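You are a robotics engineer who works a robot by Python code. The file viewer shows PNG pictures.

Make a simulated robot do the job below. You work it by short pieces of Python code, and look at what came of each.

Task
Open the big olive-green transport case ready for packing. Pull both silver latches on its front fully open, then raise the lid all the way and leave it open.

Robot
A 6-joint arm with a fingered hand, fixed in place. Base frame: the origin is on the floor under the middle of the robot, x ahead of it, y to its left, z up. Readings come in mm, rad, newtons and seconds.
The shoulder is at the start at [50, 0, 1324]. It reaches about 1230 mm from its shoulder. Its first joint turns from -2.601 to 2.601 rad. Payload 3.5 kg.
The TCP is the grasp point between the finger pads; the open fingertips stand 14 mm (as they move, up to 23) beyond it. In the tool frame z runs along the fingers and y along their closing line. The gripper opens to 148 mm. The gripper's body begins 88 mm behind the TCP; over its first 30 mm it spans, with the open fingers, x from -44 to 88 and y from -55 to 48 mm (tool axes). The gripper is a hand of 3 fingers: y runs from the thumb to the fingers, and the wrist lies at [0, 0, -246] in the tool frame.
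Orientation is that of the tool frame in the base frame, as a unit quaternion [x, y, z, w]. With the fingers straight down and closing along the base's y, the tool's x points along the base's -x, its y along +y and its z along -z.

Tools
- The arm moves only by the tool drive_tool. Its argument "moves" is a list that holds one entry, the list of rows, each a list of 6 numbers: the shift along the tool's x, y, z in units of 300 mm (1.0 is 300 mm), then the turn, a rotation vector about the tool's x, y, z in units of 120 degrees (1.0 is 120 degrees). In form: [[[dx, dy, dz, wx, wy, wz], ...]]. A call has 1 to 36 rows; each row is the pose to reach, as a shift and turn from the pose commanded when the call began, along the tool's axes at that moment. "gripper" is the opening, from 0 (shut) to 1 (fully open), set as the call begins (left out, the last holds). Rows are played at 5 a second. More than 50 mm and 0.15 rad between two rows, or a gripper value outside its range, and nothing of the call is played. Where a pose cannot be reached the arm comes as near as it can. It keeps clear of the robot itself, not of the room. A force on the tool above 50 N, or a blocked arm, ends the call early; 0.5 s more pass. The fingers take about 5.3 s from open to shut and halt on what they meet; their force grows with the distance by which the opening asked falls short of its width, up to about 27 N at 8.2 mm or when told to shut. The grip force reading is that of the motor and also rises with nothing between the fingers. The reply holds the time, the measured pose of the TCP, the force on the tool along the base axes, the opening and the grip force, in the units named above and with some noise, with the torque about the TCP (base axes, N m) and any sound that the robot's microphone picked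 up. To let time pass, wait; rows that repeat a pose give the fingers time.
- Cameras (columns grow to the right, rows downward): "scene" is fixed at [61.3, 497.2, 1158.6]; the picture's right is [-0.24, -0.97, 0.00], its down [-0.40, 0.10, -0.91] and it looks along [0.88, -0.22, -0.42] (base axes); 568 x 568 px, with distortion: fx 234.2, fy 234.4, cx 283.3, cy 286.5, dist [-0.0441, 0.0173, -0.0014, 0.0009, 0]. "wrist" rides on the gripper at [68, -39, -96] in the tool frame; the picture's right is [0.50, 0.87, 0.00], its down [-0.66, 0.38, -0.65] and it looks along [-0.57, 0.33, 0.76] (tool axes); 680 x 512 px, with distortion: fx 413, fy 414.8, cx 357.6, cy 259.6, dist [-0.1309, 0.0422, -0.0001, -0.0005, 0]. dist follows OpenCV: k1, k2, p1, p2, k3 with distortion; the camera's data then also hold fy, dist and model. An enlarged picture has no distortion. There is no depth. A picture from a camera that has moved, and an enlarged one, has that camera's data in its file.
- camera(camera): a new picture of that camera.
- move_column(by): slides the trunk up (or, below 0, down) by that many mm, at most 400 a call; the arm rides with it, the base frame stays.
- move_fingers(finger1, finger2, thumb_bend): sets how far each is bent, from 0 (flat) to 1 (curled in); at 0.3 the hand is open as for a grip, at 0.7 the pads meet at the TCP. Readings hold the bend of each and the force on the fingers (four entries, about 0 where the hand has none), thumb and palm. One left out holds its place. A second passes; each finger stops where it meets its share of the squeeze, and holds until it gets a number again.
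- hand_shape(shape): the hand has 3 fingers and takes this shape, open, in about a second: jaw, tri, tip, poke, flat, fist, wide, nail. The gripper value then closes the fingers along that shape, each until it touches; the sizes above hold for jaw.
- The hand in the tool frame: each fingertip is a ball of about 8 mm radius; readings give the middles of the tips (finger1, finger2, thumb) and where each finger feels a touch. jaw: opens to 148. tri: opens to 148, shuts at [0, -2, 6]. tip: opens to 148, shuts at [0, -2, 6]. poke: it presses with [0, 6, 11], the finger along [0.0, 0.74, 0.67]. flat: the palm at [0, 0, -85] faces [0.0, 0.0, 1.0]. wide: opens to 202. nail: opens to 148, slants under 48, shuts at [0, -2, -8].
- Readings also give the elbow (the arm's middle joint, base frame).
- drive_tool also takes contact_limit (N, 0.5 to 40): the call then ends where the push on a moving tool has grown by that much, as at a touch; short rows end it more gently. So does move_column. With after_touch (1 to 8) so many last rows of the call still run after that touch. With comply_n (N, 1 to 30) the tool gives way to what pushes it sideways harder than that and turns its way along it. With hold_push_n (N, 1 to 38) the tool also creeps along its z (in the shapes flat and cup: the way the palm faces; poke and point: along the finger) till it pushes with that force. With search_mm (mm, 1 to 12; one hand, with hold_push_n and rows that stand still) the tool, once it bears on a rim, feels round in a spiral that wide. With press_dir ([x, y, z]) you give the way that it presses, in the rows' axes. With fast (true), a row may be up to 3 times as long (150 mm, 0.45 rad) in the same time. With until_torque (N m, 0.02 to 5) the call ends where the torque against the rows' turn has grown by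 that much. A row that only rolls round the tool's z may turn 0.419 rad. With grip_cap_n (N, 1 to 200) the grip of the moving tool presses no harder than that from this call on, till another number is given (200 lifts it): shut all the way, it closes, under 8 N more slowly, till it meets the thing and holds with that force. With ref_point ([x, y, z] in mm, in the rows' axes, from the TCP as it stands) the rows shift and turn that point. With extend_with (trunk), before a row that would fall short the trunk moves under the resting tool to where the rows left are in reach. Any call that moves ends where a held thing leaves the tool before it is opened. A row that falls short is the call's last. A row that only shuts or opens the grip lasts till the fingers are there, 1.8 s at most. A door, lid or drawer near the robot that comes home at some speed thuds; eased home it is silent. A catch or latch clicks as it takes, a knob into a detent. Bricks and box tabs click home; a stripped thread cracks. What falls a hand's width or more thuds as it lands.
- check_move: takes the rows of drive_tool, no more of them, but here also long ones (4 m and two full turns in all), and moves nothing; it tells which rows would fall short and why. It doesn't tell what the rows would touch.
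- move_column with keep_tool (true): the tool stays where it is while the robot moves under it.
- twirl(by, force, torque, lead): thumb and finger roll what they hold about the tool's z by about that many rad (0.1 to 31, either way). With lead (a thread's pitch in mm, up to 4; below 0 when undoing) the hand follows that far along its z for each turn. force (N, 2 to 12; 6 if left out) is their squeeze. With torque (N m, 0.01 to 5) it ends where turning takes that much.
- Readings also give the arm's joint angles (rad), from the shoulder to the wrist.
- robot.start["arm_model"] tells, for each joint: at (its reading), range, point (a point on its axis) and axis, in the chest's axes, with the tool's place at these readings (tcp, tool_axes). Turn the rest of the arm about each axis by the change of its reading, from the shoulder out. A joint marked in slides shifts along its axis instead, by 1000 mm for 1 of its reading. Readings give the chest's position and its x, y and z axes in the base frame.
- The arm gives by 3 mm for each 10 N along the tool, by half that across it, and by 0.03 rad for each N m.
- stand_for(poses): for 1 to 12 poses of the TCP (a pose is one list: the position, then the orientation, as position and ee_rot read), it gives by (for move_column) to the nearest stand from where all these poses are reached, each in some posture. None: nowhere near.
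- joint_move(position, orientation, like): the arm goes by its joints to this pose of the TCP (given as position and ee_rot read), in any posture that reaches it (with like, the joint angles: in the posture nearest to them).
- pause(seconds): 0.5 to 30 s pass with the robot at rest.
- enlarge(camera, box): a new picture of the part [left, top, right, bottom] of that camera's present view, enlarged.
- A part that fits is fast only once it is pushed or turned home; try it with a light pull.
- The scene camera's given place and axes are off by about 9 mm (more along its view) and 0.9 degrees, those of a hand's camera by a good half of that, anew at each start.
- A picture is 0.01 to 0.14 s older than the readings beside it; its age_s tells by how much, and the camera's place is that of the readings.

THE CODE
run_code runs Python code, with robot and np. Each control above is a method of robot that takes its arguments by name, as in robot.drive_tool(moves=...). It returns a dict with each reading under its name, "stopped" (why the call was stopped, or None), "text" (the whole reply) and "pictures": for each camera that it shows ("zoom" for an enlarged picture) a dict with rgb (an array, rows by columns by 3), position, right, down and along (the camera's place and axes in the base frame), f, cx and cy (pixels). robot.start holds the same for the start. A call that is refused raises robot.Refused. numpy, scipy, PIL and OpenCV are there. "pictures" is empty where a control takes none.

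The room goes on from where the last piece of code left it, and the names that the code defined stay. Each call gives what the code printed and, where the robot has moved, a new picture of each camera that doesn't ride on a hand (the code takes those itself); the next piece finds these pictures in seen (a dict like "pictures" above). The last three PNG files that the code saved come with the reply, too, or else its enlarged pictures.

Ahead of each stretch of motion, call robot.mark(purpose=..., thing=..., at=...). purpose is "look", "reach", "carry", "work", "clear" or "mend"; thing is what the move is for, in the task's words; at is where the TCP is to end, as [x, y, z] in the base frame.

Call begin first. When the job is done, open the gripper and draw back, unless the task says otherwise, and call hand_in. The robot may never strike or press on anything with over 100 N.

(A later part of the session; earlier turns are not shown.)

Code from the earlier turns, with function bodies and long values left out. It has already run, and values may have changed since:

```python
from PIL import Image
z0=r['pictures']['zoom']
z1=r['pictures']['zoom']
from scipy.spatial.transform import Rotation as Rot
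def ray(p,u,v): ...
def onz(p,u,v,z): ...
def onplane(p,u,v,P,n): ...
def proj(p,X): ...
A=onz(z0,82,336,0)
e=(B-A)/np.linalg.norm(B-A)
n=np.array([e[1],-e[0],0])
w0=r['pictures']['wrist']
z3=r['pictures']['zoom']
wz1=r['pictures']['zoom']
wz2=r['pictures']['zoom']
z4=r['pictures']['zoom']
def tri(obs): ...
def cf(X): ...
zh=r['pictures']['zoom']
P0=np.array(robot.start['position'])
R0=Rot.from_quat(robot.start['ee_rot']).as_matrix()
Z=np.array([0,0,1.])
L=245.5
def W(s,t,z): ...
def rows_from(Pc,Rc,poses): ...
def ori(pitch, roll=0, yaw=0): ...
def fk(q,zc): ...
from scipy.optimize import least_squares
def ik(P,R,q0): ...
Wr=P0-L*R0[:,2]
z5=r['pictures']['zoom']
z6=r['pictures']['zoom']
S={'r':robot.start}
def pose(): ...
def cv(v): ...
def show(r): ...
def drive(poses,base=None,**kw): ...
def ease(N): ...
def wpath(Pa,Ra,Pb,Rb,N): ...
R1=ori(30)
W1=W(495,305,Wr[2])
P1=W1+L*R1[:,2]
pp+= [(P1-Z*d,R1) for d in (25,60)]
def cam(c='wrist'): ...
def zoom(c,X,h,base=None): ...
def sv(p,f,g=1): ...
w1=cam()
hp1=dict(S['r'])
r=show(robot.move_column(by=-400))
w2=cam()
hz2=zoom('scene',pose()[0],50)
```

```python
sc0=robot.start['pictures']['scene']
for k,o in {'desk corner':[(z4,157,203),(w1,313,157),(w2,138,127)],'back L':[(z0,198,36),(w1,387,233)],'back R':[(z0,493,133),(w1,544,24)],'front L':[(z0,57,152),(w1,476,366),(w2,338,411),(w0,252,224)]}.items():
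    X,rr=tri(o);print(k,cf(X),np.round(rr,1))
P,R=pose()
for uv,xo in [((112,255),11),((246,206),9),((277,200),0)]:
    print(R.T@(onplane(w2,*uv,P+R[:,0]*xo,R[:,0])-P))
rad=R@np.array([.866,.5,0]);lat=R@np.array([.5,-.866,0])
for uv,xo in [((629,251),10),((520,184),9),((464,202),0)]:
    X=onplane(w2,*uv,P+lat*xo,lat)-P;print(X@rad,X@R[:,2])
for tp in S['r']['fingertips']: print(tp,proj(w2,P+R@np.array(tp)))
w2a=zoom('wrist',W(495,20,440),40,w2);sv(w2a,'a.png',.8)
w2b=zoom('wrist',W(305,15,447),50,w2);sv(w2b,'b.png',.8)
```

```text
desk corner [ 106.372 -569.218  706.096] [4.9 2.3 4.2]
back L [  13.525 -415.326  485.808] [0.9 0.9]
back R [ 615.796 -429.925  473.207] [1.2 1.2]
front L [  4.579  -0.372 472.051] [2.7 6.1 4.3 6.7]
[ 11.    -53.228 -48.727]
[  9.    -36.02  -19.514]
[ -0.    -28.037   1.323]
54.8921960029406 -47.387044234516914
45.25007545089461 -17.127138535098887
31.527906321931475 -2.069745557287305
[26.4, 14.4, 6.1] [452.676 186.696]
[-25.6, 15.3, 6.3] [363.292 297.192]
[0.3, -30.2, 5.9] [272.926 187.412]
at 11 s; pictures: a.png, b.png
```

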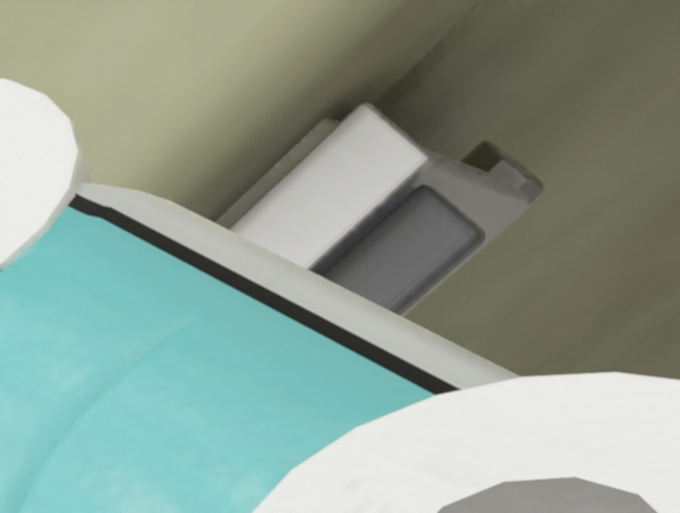

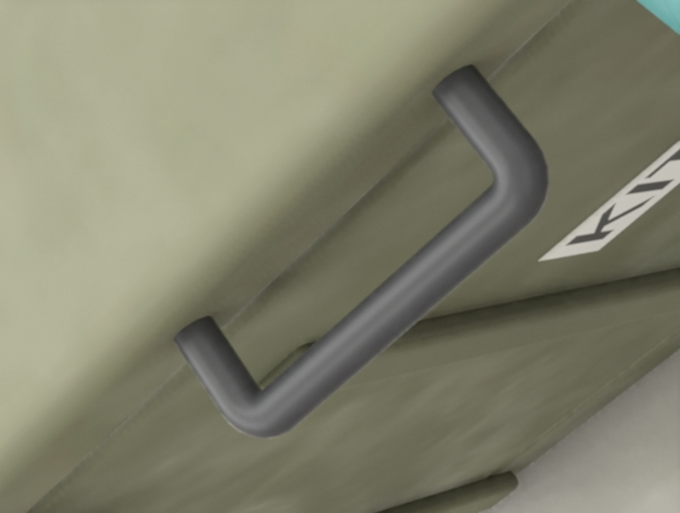

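```python
def tag(p): 
    p['P'],p['R']=pose();return p
for p_ in (w0,wz1,wz2): p_['P'],p_['R']=P0,R0
for p_ in (w2,w2a,w2b): tag(p_)
w1['P']=np.array(hp1['position']);w1['R']=Rot.from_quat(hp1['ee_rot']).as_matrix()
r=show(robot.move_column(by=-333))
w3=tag(cam());sv(w3,'a.png')
w3a=tag(zoom('wrist',W(495,20,425),100,w3));sv(w3a,'b.png',.8)
s3=zoom('scene',W(495,50,450),35);sv(s3,'c.png',.8)
```

```text
t 14.9 stop None | tcp [495.4  92.1 467.5] pitch 30.1 F [ 0.1  0.1 -0.3] M [-0.01 -0.01 -0.04] chest 590.9 w 43.7 ff [0.0, 0.0, 0.1, 0.0, 0.0, 0.0]
at 15 s; pictures: scene, a.png, b.png, c.png
```

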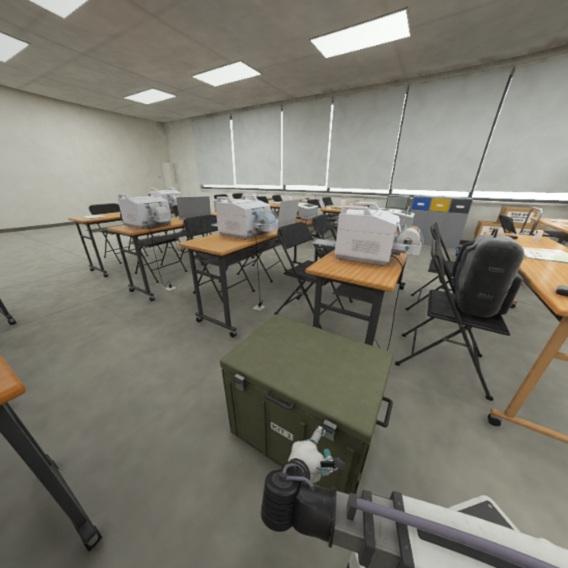

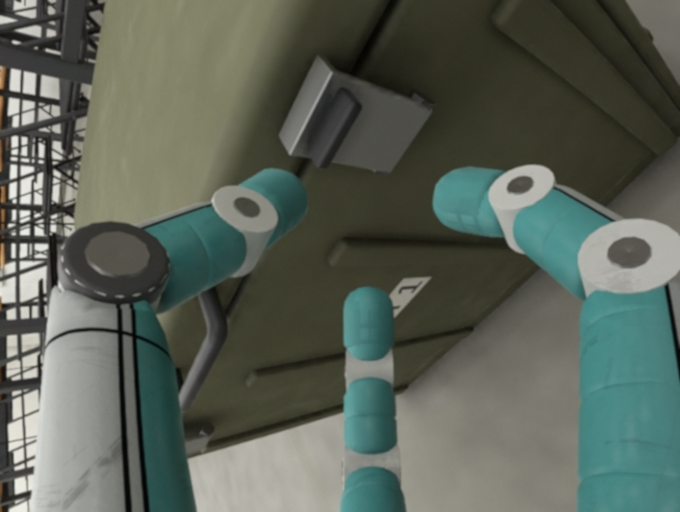

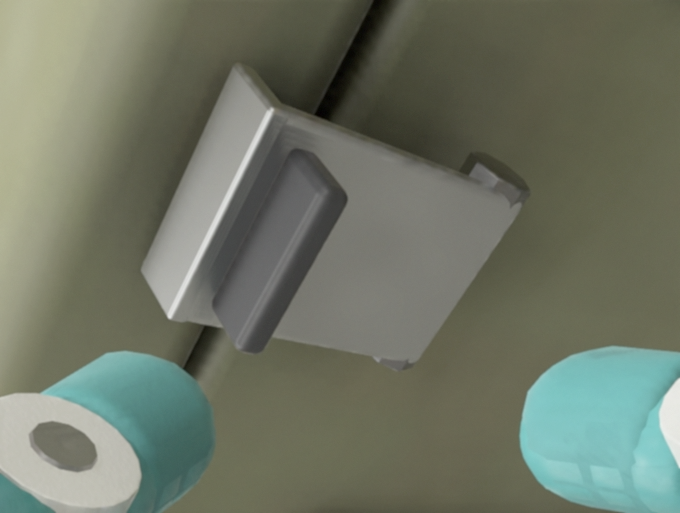

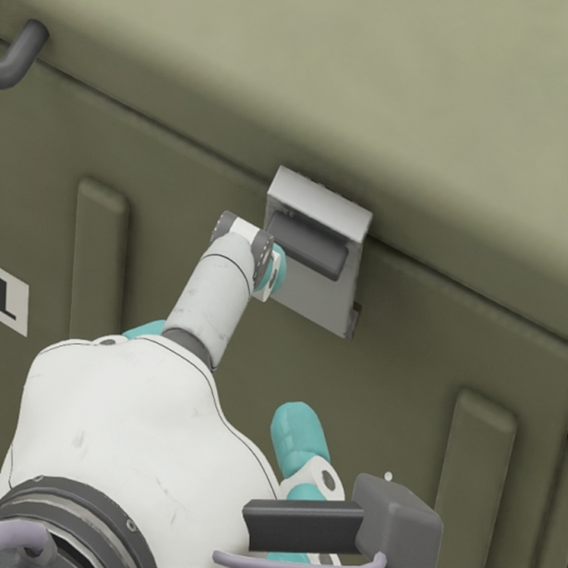

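```python
g0=dict(sc=305,t0=0,yaw=0,D=189,hw=20,tb=4,zt=452,thw=16,tt=33,ztab=447,zf=388,tp=10,pw=22,hh=50,tface=-3,tbar=26,zh=447)
keys=list(g0)
def mp(g,s,t,z):
    c,sn=np.cos(g['yaw']/1000),np.sin(g['yaw']/1000)
    return W(g['sc']+c*s-sn*t,g['t0']+sn*s+c*t,z)
def feat(g,nm):
    k,a,b=nm; sg={'L':-1,'R':1}
    if k=='h': return mp(g,sg[b]*g['hh'],g['tface'] if a=='root' else g['tbar'],g['zh'])
    s0=sg[k]*g['D']
    hw,t,z={'back':(g['hw'],g['tb'],g['zt']),'front':(g['hw'],18,g['zt']),'tab':(g['thw'],g['tt'],g['ztab']),'troot':(g['thw'],18,g['ztab']),'foot':(g['hw'],18,g['zf']),'pin':(g['pw'],g['tp'],g['zf'])}[a]
    return mp(g,s0+sg[b]*hw,t,z)
obs=[]
def add(p,k,sig,**d):
    for nm,uv in d.items(): obs.append((p,(k,nm[:-1],nm[-1]),np.array(uv,float),sig*(2 if nm[:-1] in('tab','troot','pin','bar','foot') else 1)))
add(z1,'L',2,backL=(251,179),frontL=(224,205),frontR=(310,250),backR=(336,224),tabL=(210,248),tabR=(278,283),footR=(322,376),pinR=(337,359))
add(wz1,'L',4,backL=(322,327),frontL=(360,317),frontR=(305,212),backR=(267,222),tabL=(391,288),tabR=(353,204),footR=(346,134),pinR=(323,133))
add(z5,'R',3,backL=(219,130),frontL=(192,186),frontR=(377,286),backR=(403,228),trootL=(210,219),tabL=(183,265),tabR=(333,350),trootR=(355,297),footL=(172,378),footR=(352,477))
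add(w3a,'R',2,backR=(238,62),frontR=(277,109),frontL=(170,320),backL=(141,269),trootR=(293,148),tabR=(333,191),tabL=(238,350),trootL=(211,303),footR=(521,207),footL=(413,364),pinR=(499,174))
add(w2a,'R',4,backR=(364,103),frontR=(428,159),trootR=(421,185),tabR=(482,236),pinR=(516,162))
add(z3,'h',3,rootL=(163,160),rootR=(429,299),barL=(112,226),barR=(378,374))
add(wz2,'h',4,rootL=(362,432),rootR=(204,135),barL=(436,411),barR=(286,108))
add(w2b,'h',3,rootL=(193,330),rootR=(453,80),barL=(255,425),barR=(533,185))
tipobs=[]
ft0=robot.start['fingertips'];ft1=[[26,15,6],[-26,15,6],[0,-30,6]]
for tp,uv in zip(ft0,[(645,122),(367.5,389),(96,123)]): tipobs.append((w0,P0+R0@np.array(tp),np.array(uv),3))
for tp,uv in zip(ft0,[(235,900),(412,720),(884,766)]): tipobs.append((zh,P0+R0@np.array(tp),np.array(uv)*.568,4))
for tp,p_,uv,sg in zip(ft1,[w3a,w3,w3a],[(600,425),(369.3,312),(138,428)],[7,2,7]): tipobs.append((p_,p_['P']+p_['R']@np.array(tp),np.array(uv),sg))
def corr(p,c):
    q=dict(p)
    if 'P' in p: d=p['R']@c[:3];Rm=Rot.from_rotvec(p['R']@c[3:6]/1000).as_matrix()
    else: d=c[6:9];Rm=Rot.from_rotvec(c[9:12]/1000).as_matrix()
    q['position']=p['position']+d
    for k in('right','down','along'): q[k]=Rm@p[k]
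    return q
def res(x):
    g=dict(zip(keys,x));c=x[len(keys):];o=[]
    for p,nm,uv,sg in obs: o+=list((proj(corr(p,c),feat(g,nm))-uv)/sg)
    for p,X,uv,sg in tipobs: o+=list((proj(corr(p,c),X)-uv)/sg)
    o+=list(c/np.array([4,4,4,7,7,7,8,8,8,12,12,12]))
    return np.array(o)
sol=least_squares(res,np.r_[[g0[k] for k in keys],np.zeros(12)].astype(float),loss='soft_l1')
G=dict(zip(keys,sol.x));C=sol.x[len(keys):];sd=np.sqrt(np.diag(np.linalg.inv(sol.jac.T@sol.jac)))
print({k:(round(G[k],1),round(s_,1)) for k,s_ in zip(keys,sd)});print(C,sd[len(keys):]);print(np.round(res(sol.x),1))
q=corr(w2,C);P,R=w2['P'],w2['R']
for uv,xo in [((112,255),11),((246,206),9),((277,200),0)]:
    print(R.T@(onplane(q,*uv,P+R[:,0]*xo,R[:,0])-P))
for uv,xo in [((629,251),10),((520,184),9),((464,202),0)]:
    X=onplane(q,*uv,P+lat*xo,lat)-P;print(X@rad,X@R[:,2])
```

```text
{'sc': (np.float64(310.8), np.float64(0.9)), 't0': (np.float64(0.6), np.float64(1.1)), 'yaw': (np.float64(-9.1), np.float64(2.5)), 'D': (np.float64(186.5), np.float64(0.5)), 'hw': (np.float64(19.8), np.float64(0.2)), 'tb': (np.float64(3.6), np.float64(0.4)), 'zt': (np.float64(457.1), np.float64(0.9)), 'thw': (np.float64(15.5), np.float64(0.3)), 'tt': (np.float64(30.7), np.float64(0.6)), 'ztab': (np.float64(450.7), np.float64(1.0)), 'zf': (np.float64(397.0), np.float64(1.3)), 'tp': (np.float64(9.3), np.float64(1.0)), 'pw': (np.float64(21.1), np.float64(0.7)), 'hh': (np.float64(50.1), np.float64(0.4)), 'tface': (np.float64(-0.9), np.float64(0.8)), 'tbar': (np.float64(29.1), np.float64(1.0)), 'zh': (np.float64(455.9), np.float64(1.4))}
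[ -1.915  -3.618   3.841   1.743   3.352   1.517   1.957  -1.948  -2.652 -10.226   1.18    8.976] [0.742 0.633 0.755 1.529 1.457 1.176 2.796 2.008 1.167 2.009 2.639 2.948]
[-0.1 -0.4 -0.4 -0.3 -0.   0.5  0.5 -0.2 -0.2 -0.2 -0.2  0.3 -0.3  0.1  0.6  0.5 -0.3 -0.  -0.  -0.   0.3  0.1 -0.2  0.2  0.2 -0.1 -0.1  0.2 -0.
 -0.4 -0.2  0.1 -0.2 -0.4 -0.2 -0.1  0.8  0.3  0.4 -0.4 -0.2 -0.2  0.2  0.8 -0.1  0.2  0.  -0.1 -0.7 -0.2 -0.5  0.3 -0.3  0.8 -1.6  0.1  0.5 -1.
  1.   0.3  0.1 -0.4 -1.3 -0.2  0.5 -0.1  0.2  0.3 -0.2 -0.6 -0.5  0.3  0.4  0.1  0.4  0.   0.9  0.   0.1 -0.1 -0.1 -0.1 -0.9  0.4  0.1  0.1 -0.1
  0.2 -0.2 -0.   0.5 -0.2 -0.2 -0.2  0.  -0.2  0.  -0.3 -0.1 -0.1 -0.4 -0.2 -0.1  0.4  0.2  0.4  0.1 -0.3 -0.7 -1.5 -0.8  0.  -0.3 -3.   0.3  0.1
  0.3  0.2 -1.  -0.  -0.3  1.9  0.8 -0.2  2.2  1.7 -0.5 -0.9  1.   0.2  0.5  0.2  0.2 -0.2 -0.3 -0.9  0.1  0.7]
[ 11.    -56.578 -46.261]
[  9.    -39.963 -17.764]
[ -0.    -32.208   2.986]
52.17318750908088 -41.40997238196492
42.215219906779915 -9.801164635881038
27.96189141159869 5.513080128029299
at 15 s; pictures: none, as the robot has not moved
```

```python
from scipy.optimize import brentq
A_old,e_old,n_old=A.copy(),e.copy(),n.copy()
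An=mp(G,0,0,0);en=mp(G,1,0,0)-An;nn=mp(G,0,1,0)-An
A,e,n=An,en,nn
def wz(): 
    return S['r']['chest position'][2]-0.5
def at(s,t,z,b,zw=None):
    zw=wz() if zw is None else zw
    X=W(s,t,z);b=np.array(b,float)
    p=brentq(lambda p:(X-ori(p)@(b+[0,0,L]))[2]-zw,-85,88)
    R=ori(p);return X-R@b,R
def pt(b): 
    P,R=pose();return cf(P+R@np.array(b,float))
r=show(robot.move_fingers(finger1=0.68,finger2=0.68));print(r['fingertips'])
bp=np.array([0,5.85,6.])
a=pt(bp);print(a)
tg=np.array([186.5,28.5,465])
pp=[at(*(a+(tg-a)*np.array([u,u,min(1,1.5*u)])),bp) for u in ease(7)]
r=drive(pp);print(r['fingertips'],pt(bp))
w4=tag(cam());sv(w4,'a.png',.8)
w4a=tag(zoom('wrist',W(186,25,450),90,w4));sv(w4a,'b.png',.8)
s4=zoom('scene',W(186,30,450),20);sv(s4,'c.png',.8)
```

```text
t 15.7 stop None | tcp [183.9  93.2 467.8] pitch 30.1 F [-0.6  0.1  0.5] M [ 0.01  0.01 -0.02] chest 591.3 w 22.8 ff [0.0, 0.1, 0.0, 0.0, 0.1, 0.0]
    {'mean force': [-0.12, 0.11, 0.13]}
[[11.0, 6.1, 6.0], [-10.0, 5.9, 6.2], [0.3, -30.2, 5.9]]
[183.855  90.895 459.73 ]
t 17.6 stop None | tcp [186.2  32.3 473.4] pitch 28.8 F [-0.5  4.3  0.2] M [-0.02  0.04 -0.01] chest 591.4 w 21.7 ff [1.5, 2.5, 0.0, 0.1, 0.0, 0.0]
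    {'touch': [[6.7, 6.2, 14.7], [-8.1, 7.4, 14.8], None], "joints allow a turn about the tool's z of": [4.363, -1.396]}
[[9.3, 5.3, 6.1], [-10.0, 5.7, 6.4], [0.3, -30.2, 5.9]] [186.248  29.84  465.384]
at 18 s; pictures: scene, a.png, b.png, c.png
```

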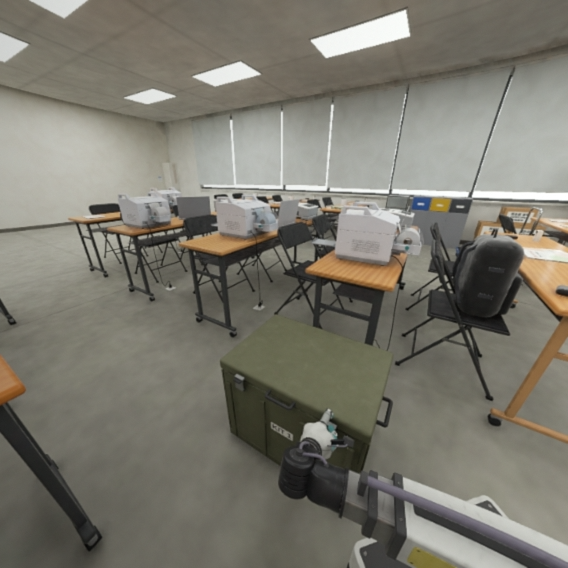

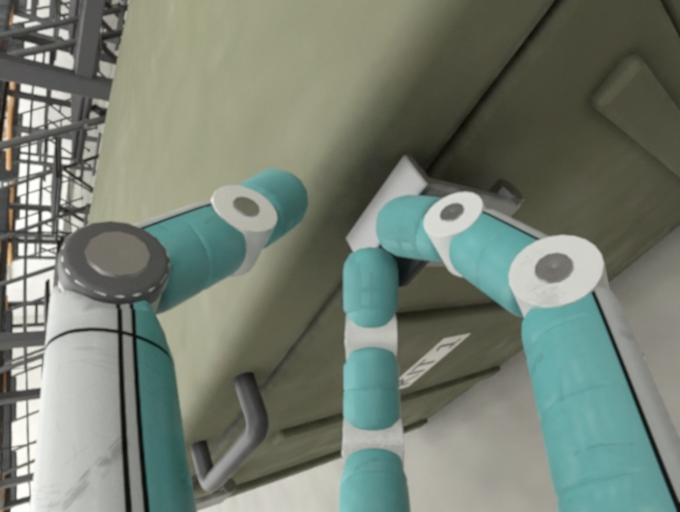

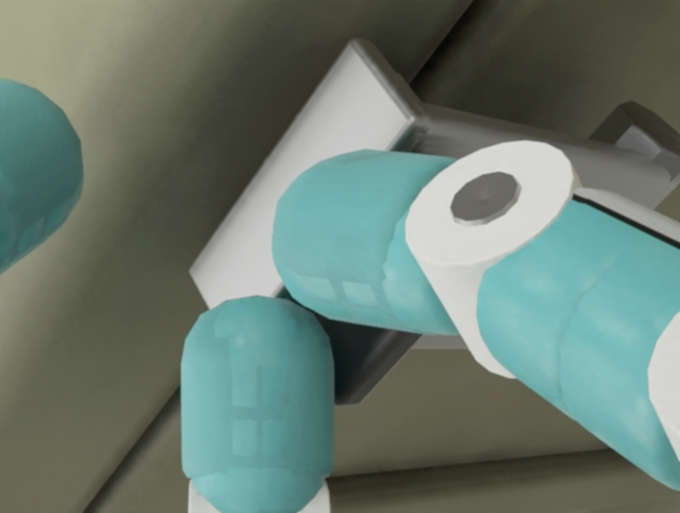

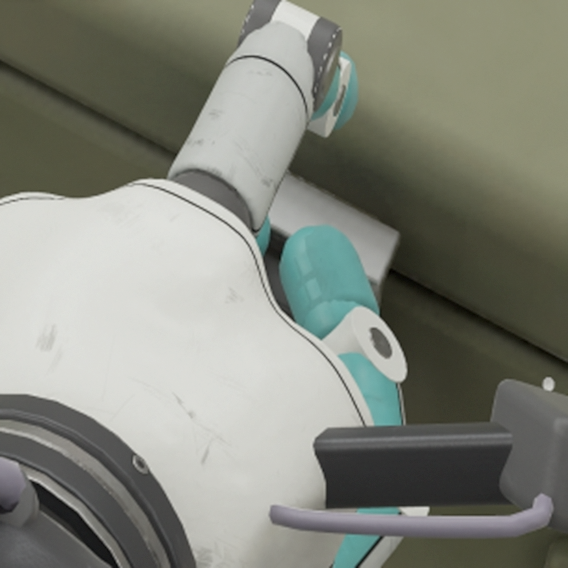

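```python
add(w4a,'R',2,backR=(357,38),frontR=(420,120),backL=(190,271),pinR=(655,140))
P,R=pose();tch=[P+R@np.array(t) for t in S['r']['touch'][:2]];print([cf(t) for t in tch])
tipobs2=[(w4a,P+R@np.array([9.3,5.3,6.1]),np.array([356,235]),8),(w4a,P+R@np.array([-10,5.7,6.4]),np.array([257,372]),8)]
def res2(x,wt):
    g=dict(zip(keys,x));c=x[len(keys):];o=list(res(x))
    for p,X,uv,sg in tipobs2: o+=list((proj(corr(p,c),X)-uv)/sg)
    d=cf(np.mean(tch,0))-cf(mp(g,g['D'],18,g['zt']))
    return np.array(o+[d[1]*wt,d[2]*wt])
for wt in (0,2):
    x0=sol.x.copy();x0[:3]=0
    s2=least_squares(res2,x0,args=(wt,),loss='soft_l1')
    G2=dict(zip(keys,s2.x));C2=s2.x[len(keys):]
    print({k:float(round(G2[k],1)) for k in keys},C2,s2.cost);print(np.round(res2(s2.x,wt)[-46:],1))
```

```text
[array([192.945,  22.376, 460.895]), array([178.146,  22.881, 459.783])]
{'sc': 0.3, 't0': 2.9, 'yaw': 0.2, 'D': 187.0, 'hw': 19.6, 'tb': 3.7, 'zt': 458.7, 'thw': 15.2, 'tt': 30.5, 'ztab': 452.7, 'zf': 399.6, 'tp': 10.3, 'pw': 20.6, 'hh': 50.0, 'tface': -1.8, 'tbar': 28.3, 'zh': 456.7} [-2.577 -4.344  3.467 -2.674  5.339  1.833 -2.981 -4.902 -2.234 -6.448 -1.861 12.29 ] 30.631969657779592
[ 0.3 -0.2 -1.7 -0.2 -2.  -0.5 -0.6 -0.2 -0.3 -1.4 -0.4 -2.2 -0.4 -0.4  0.2 -3.4  0.4 -0.1  0.4  0.7 -2.1  0.1  0.2  1.3  1.5 -0.9  2.8  1.2 -0.6
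 -1.1  0.9 -0.4  0.8  0.3 -0.4 -0.6 -0.3 -0.5 -0.2  1.  -0.7  1.1  0.4 -1.6  0.   0. ]
{'sc': 1.3, 't0': 4.1, 'yaw': 1.1, 'D': 186.8, 'hw': 19.6, 'tb': 3.7, 'zt': 460.2, 'thw': 15.2, 'tt': 30.4, 'ztab': 454.1, 'zf': 401.1, 'tp': 10.2, 'pw': 20.5, 'hh': 49.9, 'tface': -1.9, 'tbar': 28.1, 'zh': 458.1} [-2.259 -4.844  2.171 -3.427  6.571  2.1   -4.087 -5.201 -2.111 -5.826 -2.44  11.927] 32.23864286687327
[ 0.3 -0.2 -1.3 -0.1 -1.3 -0.2 -0.5  0.1 -0.2 -1.3 -1.5 -2.2 -0.3 -0.9  1.5 -3.2  0.5 -0.1  0.3  0.8 -2.3  0.1 -0.   1.   1.6 -1.6  3.3  1.  -0.6
 -1.2  0.5 -0.5  0.9  0.3 -0.5 -0.7 -0.3 -0.5 -0.2  1.  -0.7  0.8  0.5 -2.   0.6  0.4]
at 18 s; pictures: none, as the robot has not moved
```

```python
A=A+e*1.0+n*4.3
C=C2
S['cmd']=pp[-1]
def go(poses,**kw):
    r=drive(poses,base=S['cmd'],**kw)
    S['cmd']=poses[-1] if r['stopped'] is None else None
    return r
PV=np.array([10.2,401.1]);SR=187;SL=-187
robot.mark(purpose='work',thing='right silver latch',at=[float(x) for x in W(SR,75,395)])
pp=[at(SR-0.5,26.3,464,bp),at(SR-0.5,27,461.5,bp),at(SR-0.5,27,459,bp),at(SR-0.5,27,458,bp)]
r=go(pp);print(r['fingertips'],pt(bp),[pt(t) for t in r.get('touch',[]) if t])
w5=tag(cam());w5a=tag(zoom('wrist',W(186,25,450),110,w5));sv(w5a,'b.png',.8)
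```

```text
t 18.9 stop None | tcp [186.7  29.  467.9] pitch 30.4 F [-1.9  2.3 15. ] M [ 0.02 -0.02  0.04] chest 591.5 w 21.0 ff [7.3, 8.0, 0.0, 0.1, 0.1, 0.0]
    {'touch': [[12.9, 11.6, 8.7], [-10.0, 11.9, 9.2], None], "joints allow a turn about the tool's z of": [4.363, -1.396]}
[[9.5, 3.7, 3.5], [-8.0, 4.5, 4.1], [0.3, -30.2, 5.9]] [186.658  26.761 459.82 ] [array([199.575,  27.266, 453.521]), array([176.675,  27.113, 452.96 ])]
at 19 s; pictures: scene, b.png
```

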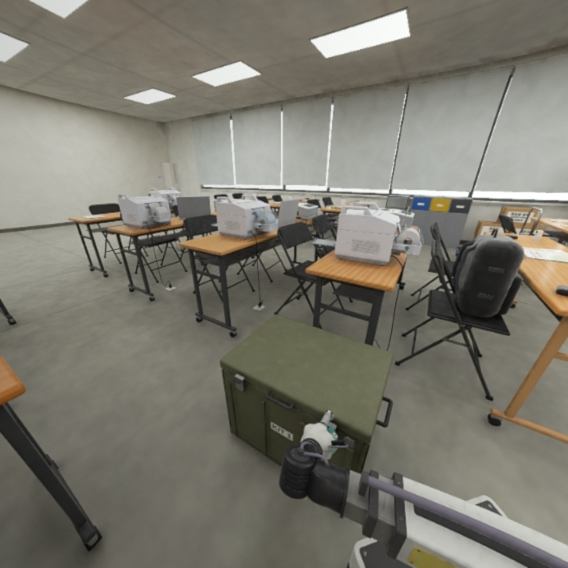

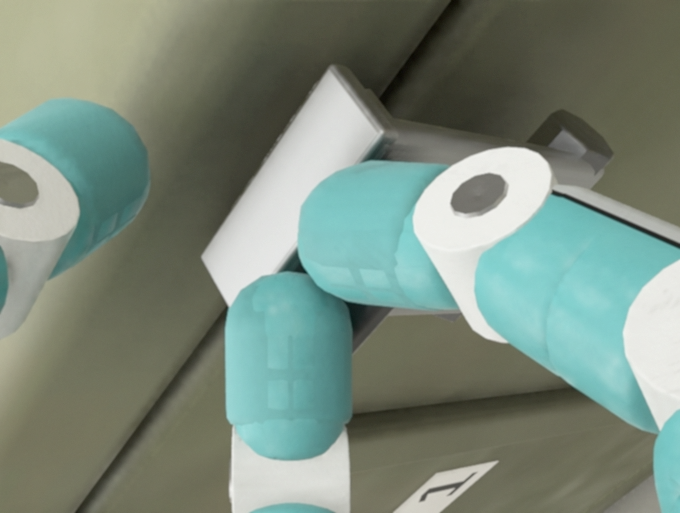

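```python
def larc(th,v):
    c,s=np.cos(np.radians(th)),np.sin(np.radians(th));return PV+np.array([c*v[0]+s*v[1],-s*v[0]+c*v[1]])
def info(r): print(r['fingertips'],'ball',pt(bp).round(1),'touch',[None if t is None else pt(t).round(1) for t in r.get('touch',[])])
pp=[at(SR-0.5,*larc(th,(16.8,56.9+th/45*0.8)),bp) for th in (2,5,9,14,20,26,33,40,45)]
r=go(pp);info(r)
w6=tag(cam());sv(w6,'a.png',.8);w6a=tag(zoom('wrist',W(186,*larc(45,(5,45))),130,w6));sv(w6a,'b.png',.8)
s6=zoom('scene',W(186,40,430),20);sv(s6,'c.png',.8)
```

```text
t 21.2 stop None | tcp [188.1  69.1 436.9] pitch 38.6 F [ 3.6 16.8  7.6] M [-0.13  0.08 -0.07] chest 590.1 w 19.1 ff [16.1, 3.4, 0.0, 0.0, 0.0, 0.0]
    {'touch': [[3.1, 5.1, 12.8], [-4.5, 7.4, 12.9], None], "joints allow a turn about the tool's z of": [4.363, -1.571]}
[[7.7, 3.7, 4.4], [-8.2, 4.8, 5.6], [0.3, -30.2, 5.9]] ball [188.1  68.  428.6] touch [array([191.2,  62.3, 424.9]), array([183.6,  63.6, 423.1]), None]
at 22 s; pictures: scene, a.png, b.png, c.png
```

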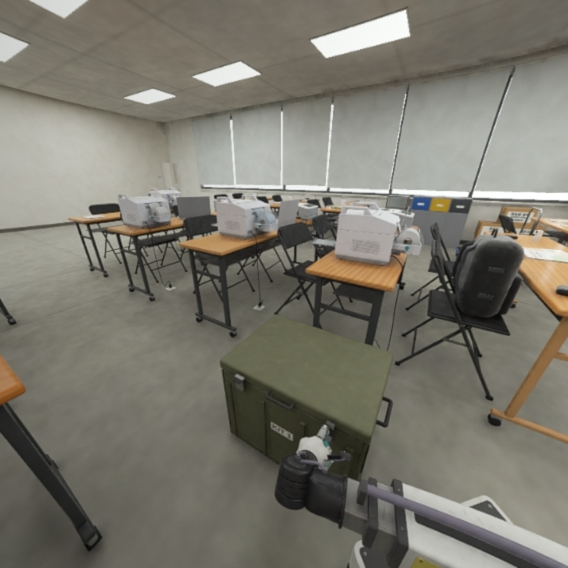

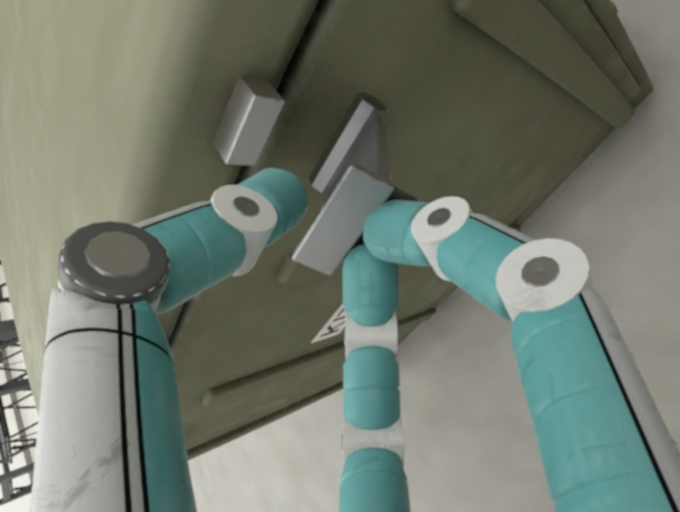

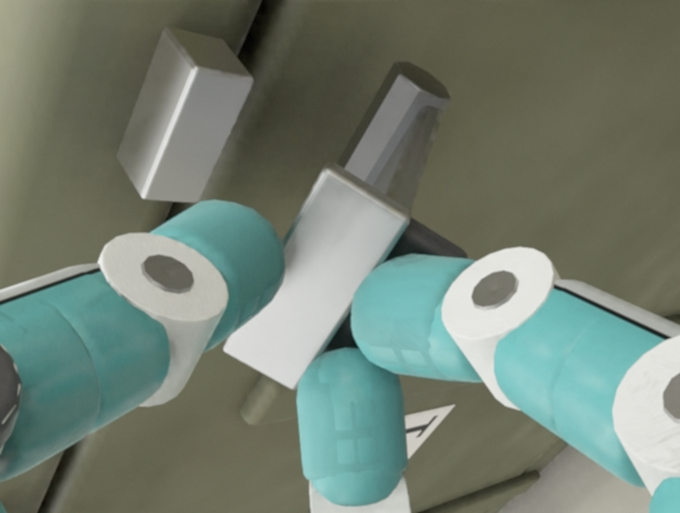

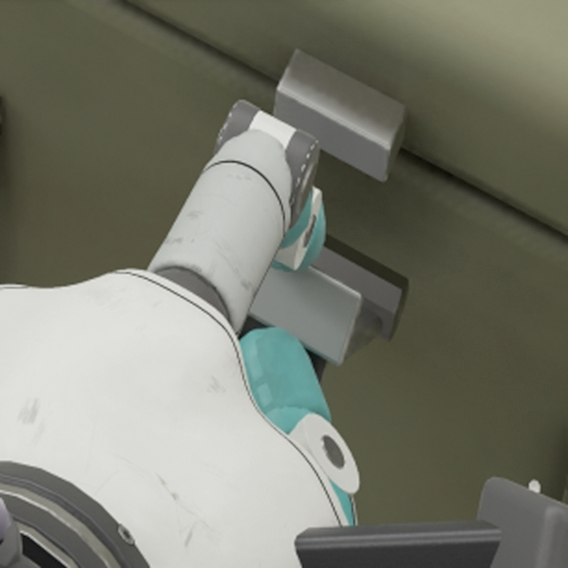

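```python
from scipy.optimize import minimize_scalar
LF={'backL':(-19.6,3.7),'backR':(19.6,3.7),'frontL':(-19.6,18),'frontR':(19.6,18)}
def langle(p,s0,**d):
    q=corr(p,C)
    def f(th): return sum(np.sum((proj(q,W(s0+LF[k][0],*larc(th,(LF[k][1]-PV[0],460.2-PV[1]))))-uv)**2) for k,uv in d.items())
    ths=np.arange(0,185,.5);c=[f(t) for t in ths];i=np.argmin(c);return ths[i],np.sqrt(c[i]/len(d))
print(langle(w6a,SR,backR=(328,165),frontR=(411,216),frontL=(293,390),backL=(223,349)))
pp=[at(SR-0.5,*larc(th,(16.8,h)),bp) for th,h in ((50,59),(57,60),(64,60.5),(71,60.8),(78,61),(82,61))]
r=go(pp);info(r)
w7=tag(cam());sv(w7,'a.png',.8);w7a=tag(zoom('wrist',W(186,*larc(82,(5,45))),130,w7));sv(w7a,'b.png',.8)
s7=zoom('scene',W(186,40,410),20);sv(s7,'c.png',.8)
```

```text
(np.float64(40.0), np.float64(3.11983249478266))
t 23.1 stop stopped in row 4: the held thing left the tool; the commanded pose is now the measured one | tcp [188.   78.1 415. ] pitch 46.0 F [1.5 6.3 0.2] M [ 0.06  0.   -0.09] chest 592.1 w 12.9 ff [7.6, 0.0, 0.1, 0.0, 0.7, 0.0]
    {'touch': [[5.8, -10.4, 7.5], None, [-0.2, -26.0, 0.9]], "joints allow a turn about the tool's z of": [4.363, -1.571], 'stopped in row 4': 'the held thing left the tool; the commanded pose is now the measured one'}
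[[5.6, -4.2, 2.0], [-15.4, 8.2, 8.8], [0.4, -31.1, 5.8]] ball [188.   78.1 406.6] touch [array([193.8,  65.4, 416.9]), None, array([187.8,  58.7, 432.4])]
at 23 s; pictures: scene, a.png, b.png, c.png
```

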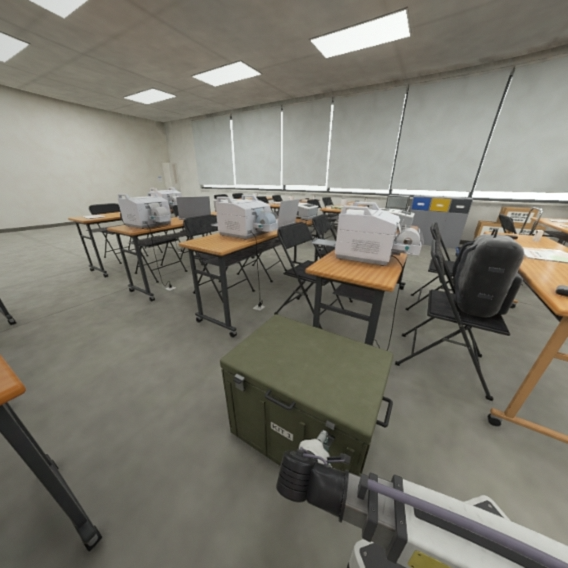

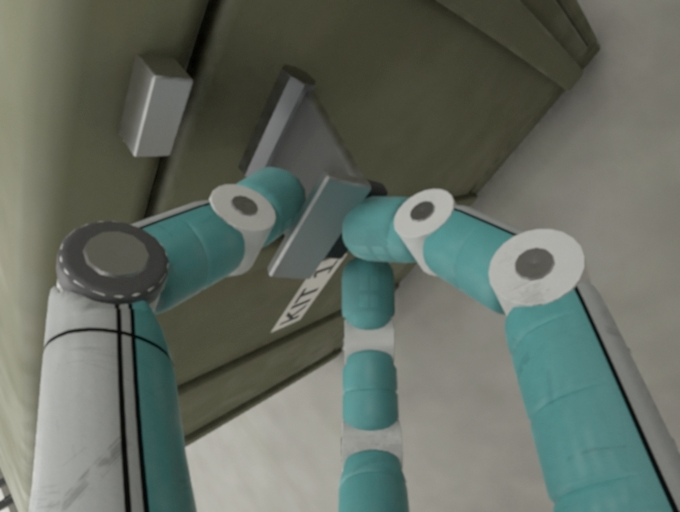

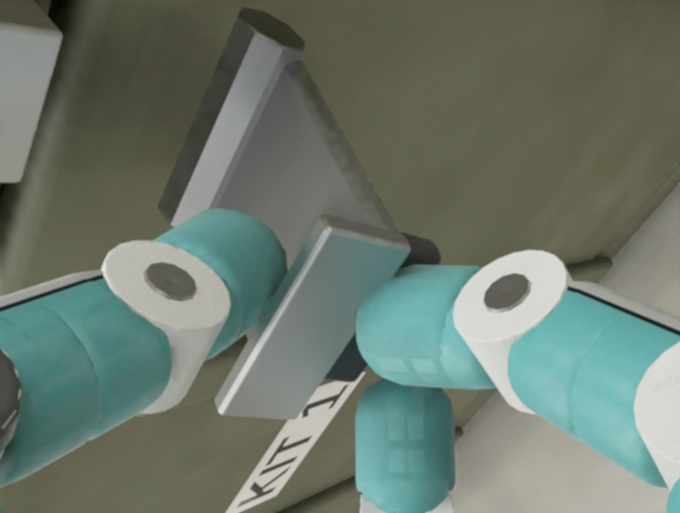

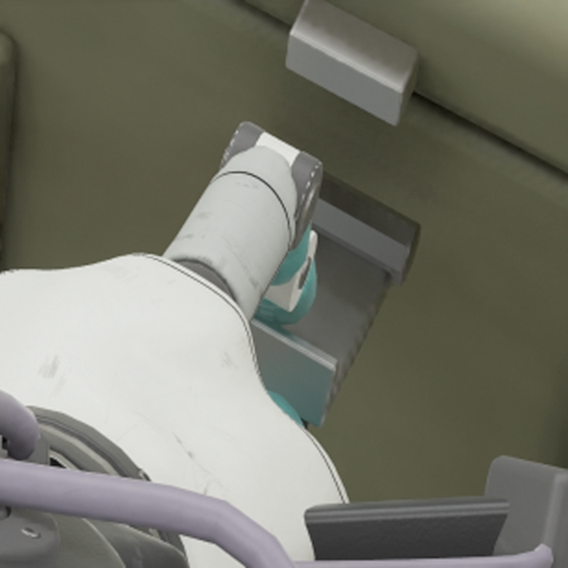

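```python
print(langle(w7a,SR,backR=(326,220),frontR=(411,246),backL=(219,414)))
S['cmd']=pose()
bt=np.array([0,-30.2,5.9])
a=pt(bt);v=a[1:]-PV;rho=np.linalg.norm(v);ph=np.degrees(np.arctan2(*v));print(a,rho,ph)
zw=(pose()[0]-L*pose()[1][:,2])[2];print(zw,wz())
pp=[at(SR,*larc(f,(0,53.5)),bt) for f in np.arange(ph+6,128,6)]
r=go(pp,contact_limit=7);info(r)
a=pt(bt);v=a[1:]-PV;print(a,np.linalg.norm(v),np.degrees(np.arctan2(*v)))
w8=tag(cam());sv(w8,'a.png',.8);w8a=tag(zoom('wrist',W(*a),150,w8));sv(w8a,'b.png',.8)
s8=zoom('scene',W(186,40,400),20);sv(s8,'c.png',.8)
```

```text
(np.float64(64.0), np.float64(11.901439884312353))
[187.988  52.25  431.752] 52.03597240472482 53.91034214049345
591.4817628206731 591.6
t 23.8 stop stopped in row 1: the held thing left the tool; the commanded pose is now the measured one | tcp [187.2  77.3 412.2] pitch 46.8 F [-1.1 -0.7  0.8] M [-0.01  0.01  0.  ] chest 592.1 w 33.7 ff [0.0, 0.1, 0.0, 0.0, 0.6, 0.1]
    {'touch': [None, None, [-0.4, -26.2, 0.2]], "joints allow a turn about the tool's z of": [4.363, -1.571], 'stopped in row 1': 'the held thing left the tool; the commanded pose is now the measured one'}
[[14.2, 15.7, 9.3], [-15.4, 8.2, 8.8], [0.4, -31.1, 5.8]] ball [187.1  77.4 403.8] touch [None, None, array([186.8,  58.1, 430. ])]
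[187.206  51.232 428.583] 49.38595627669345 56.18645436121686
at 24 s; pictures: scene, a.png, b.png, c.png
```

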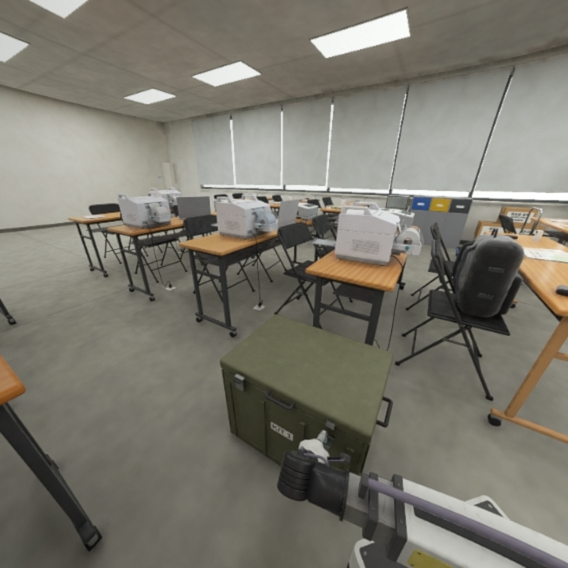

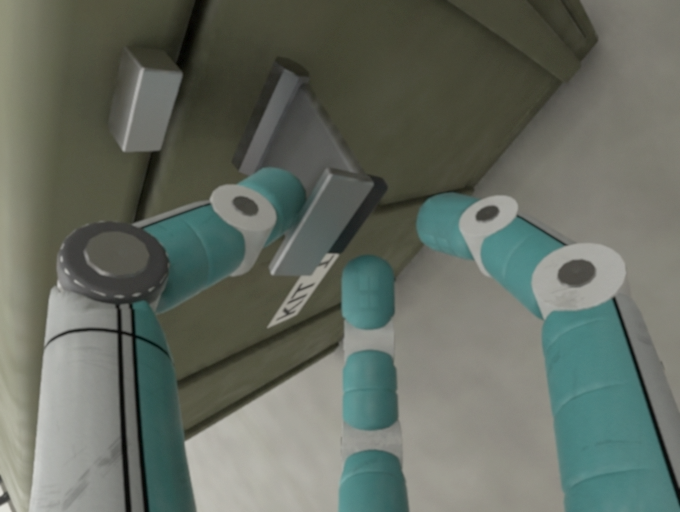

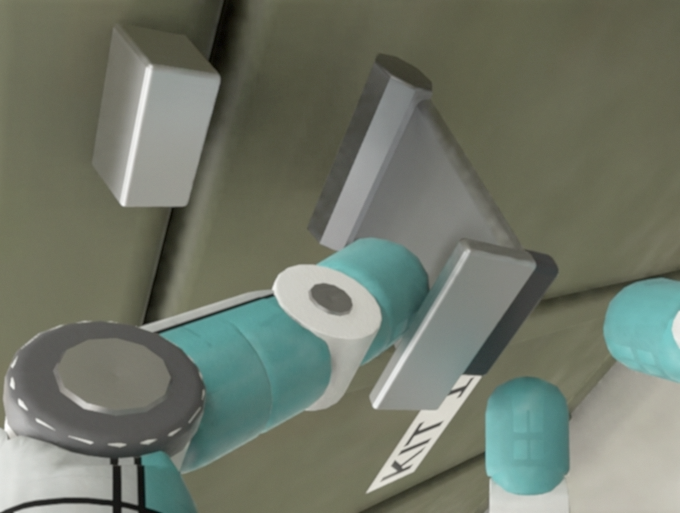

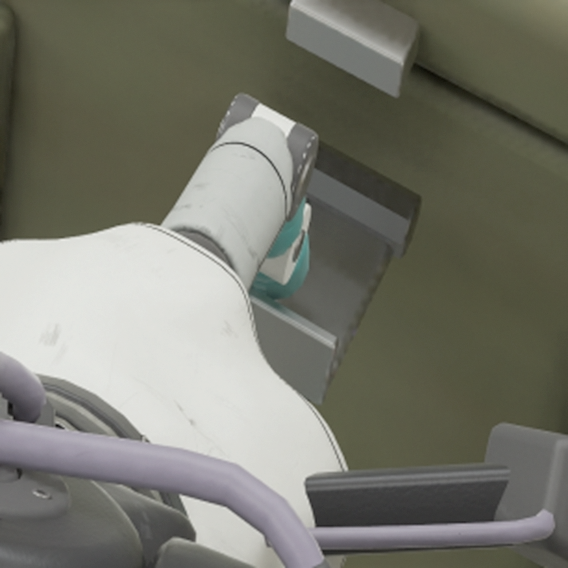

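```python
def polar(b):
    a=pt(b);v=a[1:]-PV;return a,np.linalg.norm(v),np.degrees(np.arctan2(*v))
def cmdoff():
    ft=np.array(robot.check_move(moves=[[[0,0,0,0,0,0]]])['fingertips at the last pose, as now bent (base frame)']);P,R=pose()
    return (ft-(P+np.array(S['r']['fingertips'])@R.T)).mean(0)
print('cmd-meas',cv(cmdoff()))
S['cmd']=pose()
a,rho,ph=polar(bt)
pp=[at(SR,*larc(f,(0,min(53,rho+1.5*(i+1)))),bt) for i,f in enumerate(np.arange(ph+6,128,6))]
r=go(pp,contact_limit=7);info(r)
a,rho,ph=polar(bt);print(a,rho,ph)
w8=tag(cam());sv(w8,'a.png',.8);w8a=tag(zoom('wrist',W(*a),150,w8));sv(w8a,'b.png',.8)
s8=zoom('scene',W(186,40,400),20);sv(s8,'c.png',.8)
```

```text
cmd-meas [0.232 1.594 0.627]
t 25.8 stop stopped in row 7: the force on the tool changed by as much as was asked; the commanded pose now lies on the row's line, as far along as the tool got | tcp [187.9  92.8 389.3] pitch 55.1 F [ 0.5 -1.2  4. ] M [ 0.09  0.01 -0.01] chest 592.0 w 27.0 ff [0.0, 0.0, 0.1, 0.0, 5.6, 0.0]
    {'touch': [None, None, [0.4, -31.5, 6.8]], "joints allow a turn about the tool's z of": [4.363, -1.571], 'stopped in row 7': "the force on the tool changed by as much as was asked; the commanded pose now lies on the row's line, as far along as the tool got"}
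[[10.2, 5.8, 6.5], [-15.4, 8.2, 8.8], [-0.1, -35.3, 6.9]] ball [188.   94.2 381. ] touch [None, None, array([188.3,  63.1, 401.8])]
[187.897  64.698 401.745] 54.50186758824505 89.32217023567372
at 26 s; pictures: scene, a.png, b.png, c.png
```

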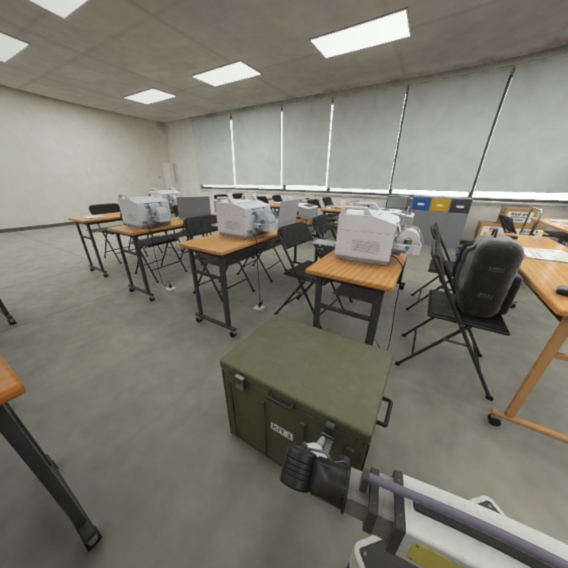

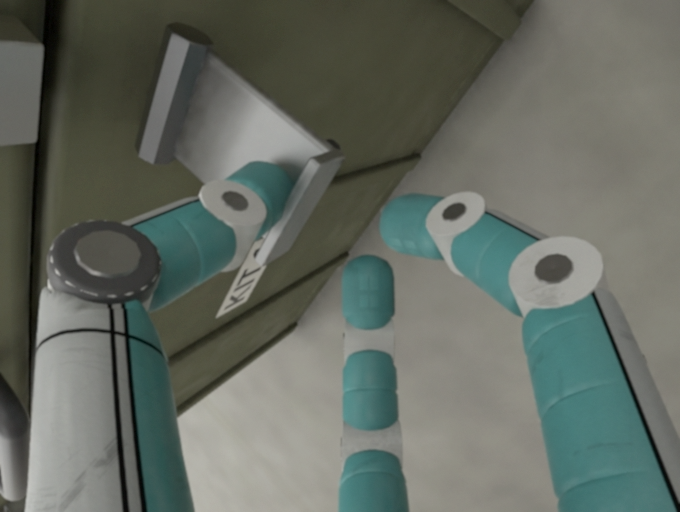

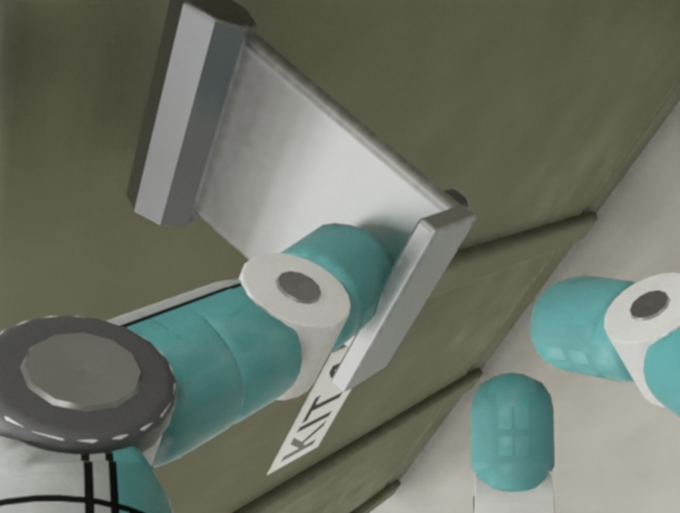

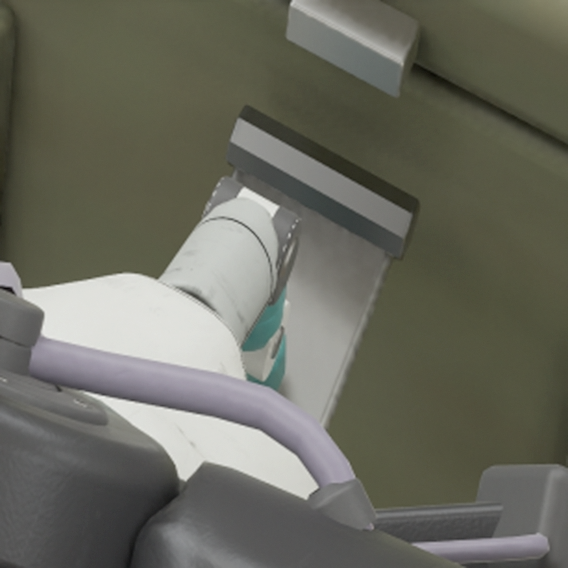

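```python
print(langle(w8a,SR,backR=(432,224),frontR=(475,214),backL=(343,391)))
for p_,d in ((w6a,[(328,165),(411,216),(422,81)]),(w7a,[(326,220),(411,246),(273,29)]),(w8a,[(432,224),(475,214),(255,33)]),(w8,[(189,34)])):
    print([cf(onplane(corr(p_,C),*uv,W(SR+19.8,0,0),e))[1:].round(1) for uv in d])
```

```text
(np.float64(91.0), np.float64(8.27486098837991))
[array([ 42.8, 449.9]), array([ 53.4, 440.3]), array([  7.2, 397.8])]
[array([ 62.5, 435.6]), array([ 68.9, 423.2]), array([ 10.9, 402.8])]
[array([ 71. , 408.3]), array([ 70.9, 395.2]), array([ 19.9, 400.5])]
[array([ 12.2, 403.3])]
at 26 s; pictures: none, as the robot has not moved
```

```python
from scipy.interpolate import PchipInterpolator as PCH
P,R=pose();S['cmd']=(P+cmdoff(),R)
robot.mark(purpose='clear',thing='right silver latch',at=[float(x) for x in at(SR,62,440,bt)[0]])
pp=[at(SR,t,z,bt) for t,z in ((61,402),(58,407),(57,415),(58,426),(62,440))]
r=go(pp);info(r)
if r['stopped'] is None:
    tg=np.array([SL,60,468.])
    robot.mark(purpose='reach',thing='left silver latch',at=[float(x) for x in at(SL,27,462,bp)[0]])
    a=cf(S['cmd'][0]+S['cmd'][1]@bp)
    pp=[at(*(a+(tg-a)*np.array([u,u**3,1-(1-u)**3])),bp) for u in ease(17)]
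    r=go(pp);info(r)
w9=tag(cam());sv(w9,'a.png',.8);w9a=tag(zoom('wrist',W(SL,15,435),110,w9));sv(w9a,'b.png',.8)
s9=zoom('scene',W(186,40,400),20);sv(s9,'c.png',.8)
```

```text
t 27.1 stop None | tcp [186.6  87.2 422. ] pitch 43.7 F [ 0.1 -0.1  0.6] M [-0.02 -0.02  0.02] chest 592.1 w 23.0 ff [0.0, 0.0, 0.1, 0.0, 0.1, 0.1]
    {"joints allow a turn about the tool's z of": [4.363, -1.571]}
[[10.2, 5.8, 6.5], [-15.4, 8.2, 8.8], [-0.7, -30.1, 6.6]] ball [186.7  87.  413.6] touch []
t 30.8 stop None | tcp [-187.3   63.2  475.1] pitch 28.4 F [-1.  -0.1 -0.3] M [-0.01  0.01  0.  ] chest 592.1 w 23.0 ff [0.1, 0.0, 0.0, 0.1, 0.0, 0.0]
    {"joints allow a turn about the tool's z of": [4.363, -1.396]}
[[10.2, 5.8, 6.5], [-15.4, 8.2, 8.8], [-0.7, -30.1, 6.6]] ball [-187.3   60.7  467.1] touch []
at 31 s; pictures: scene, a.png, b.png, c.png
```

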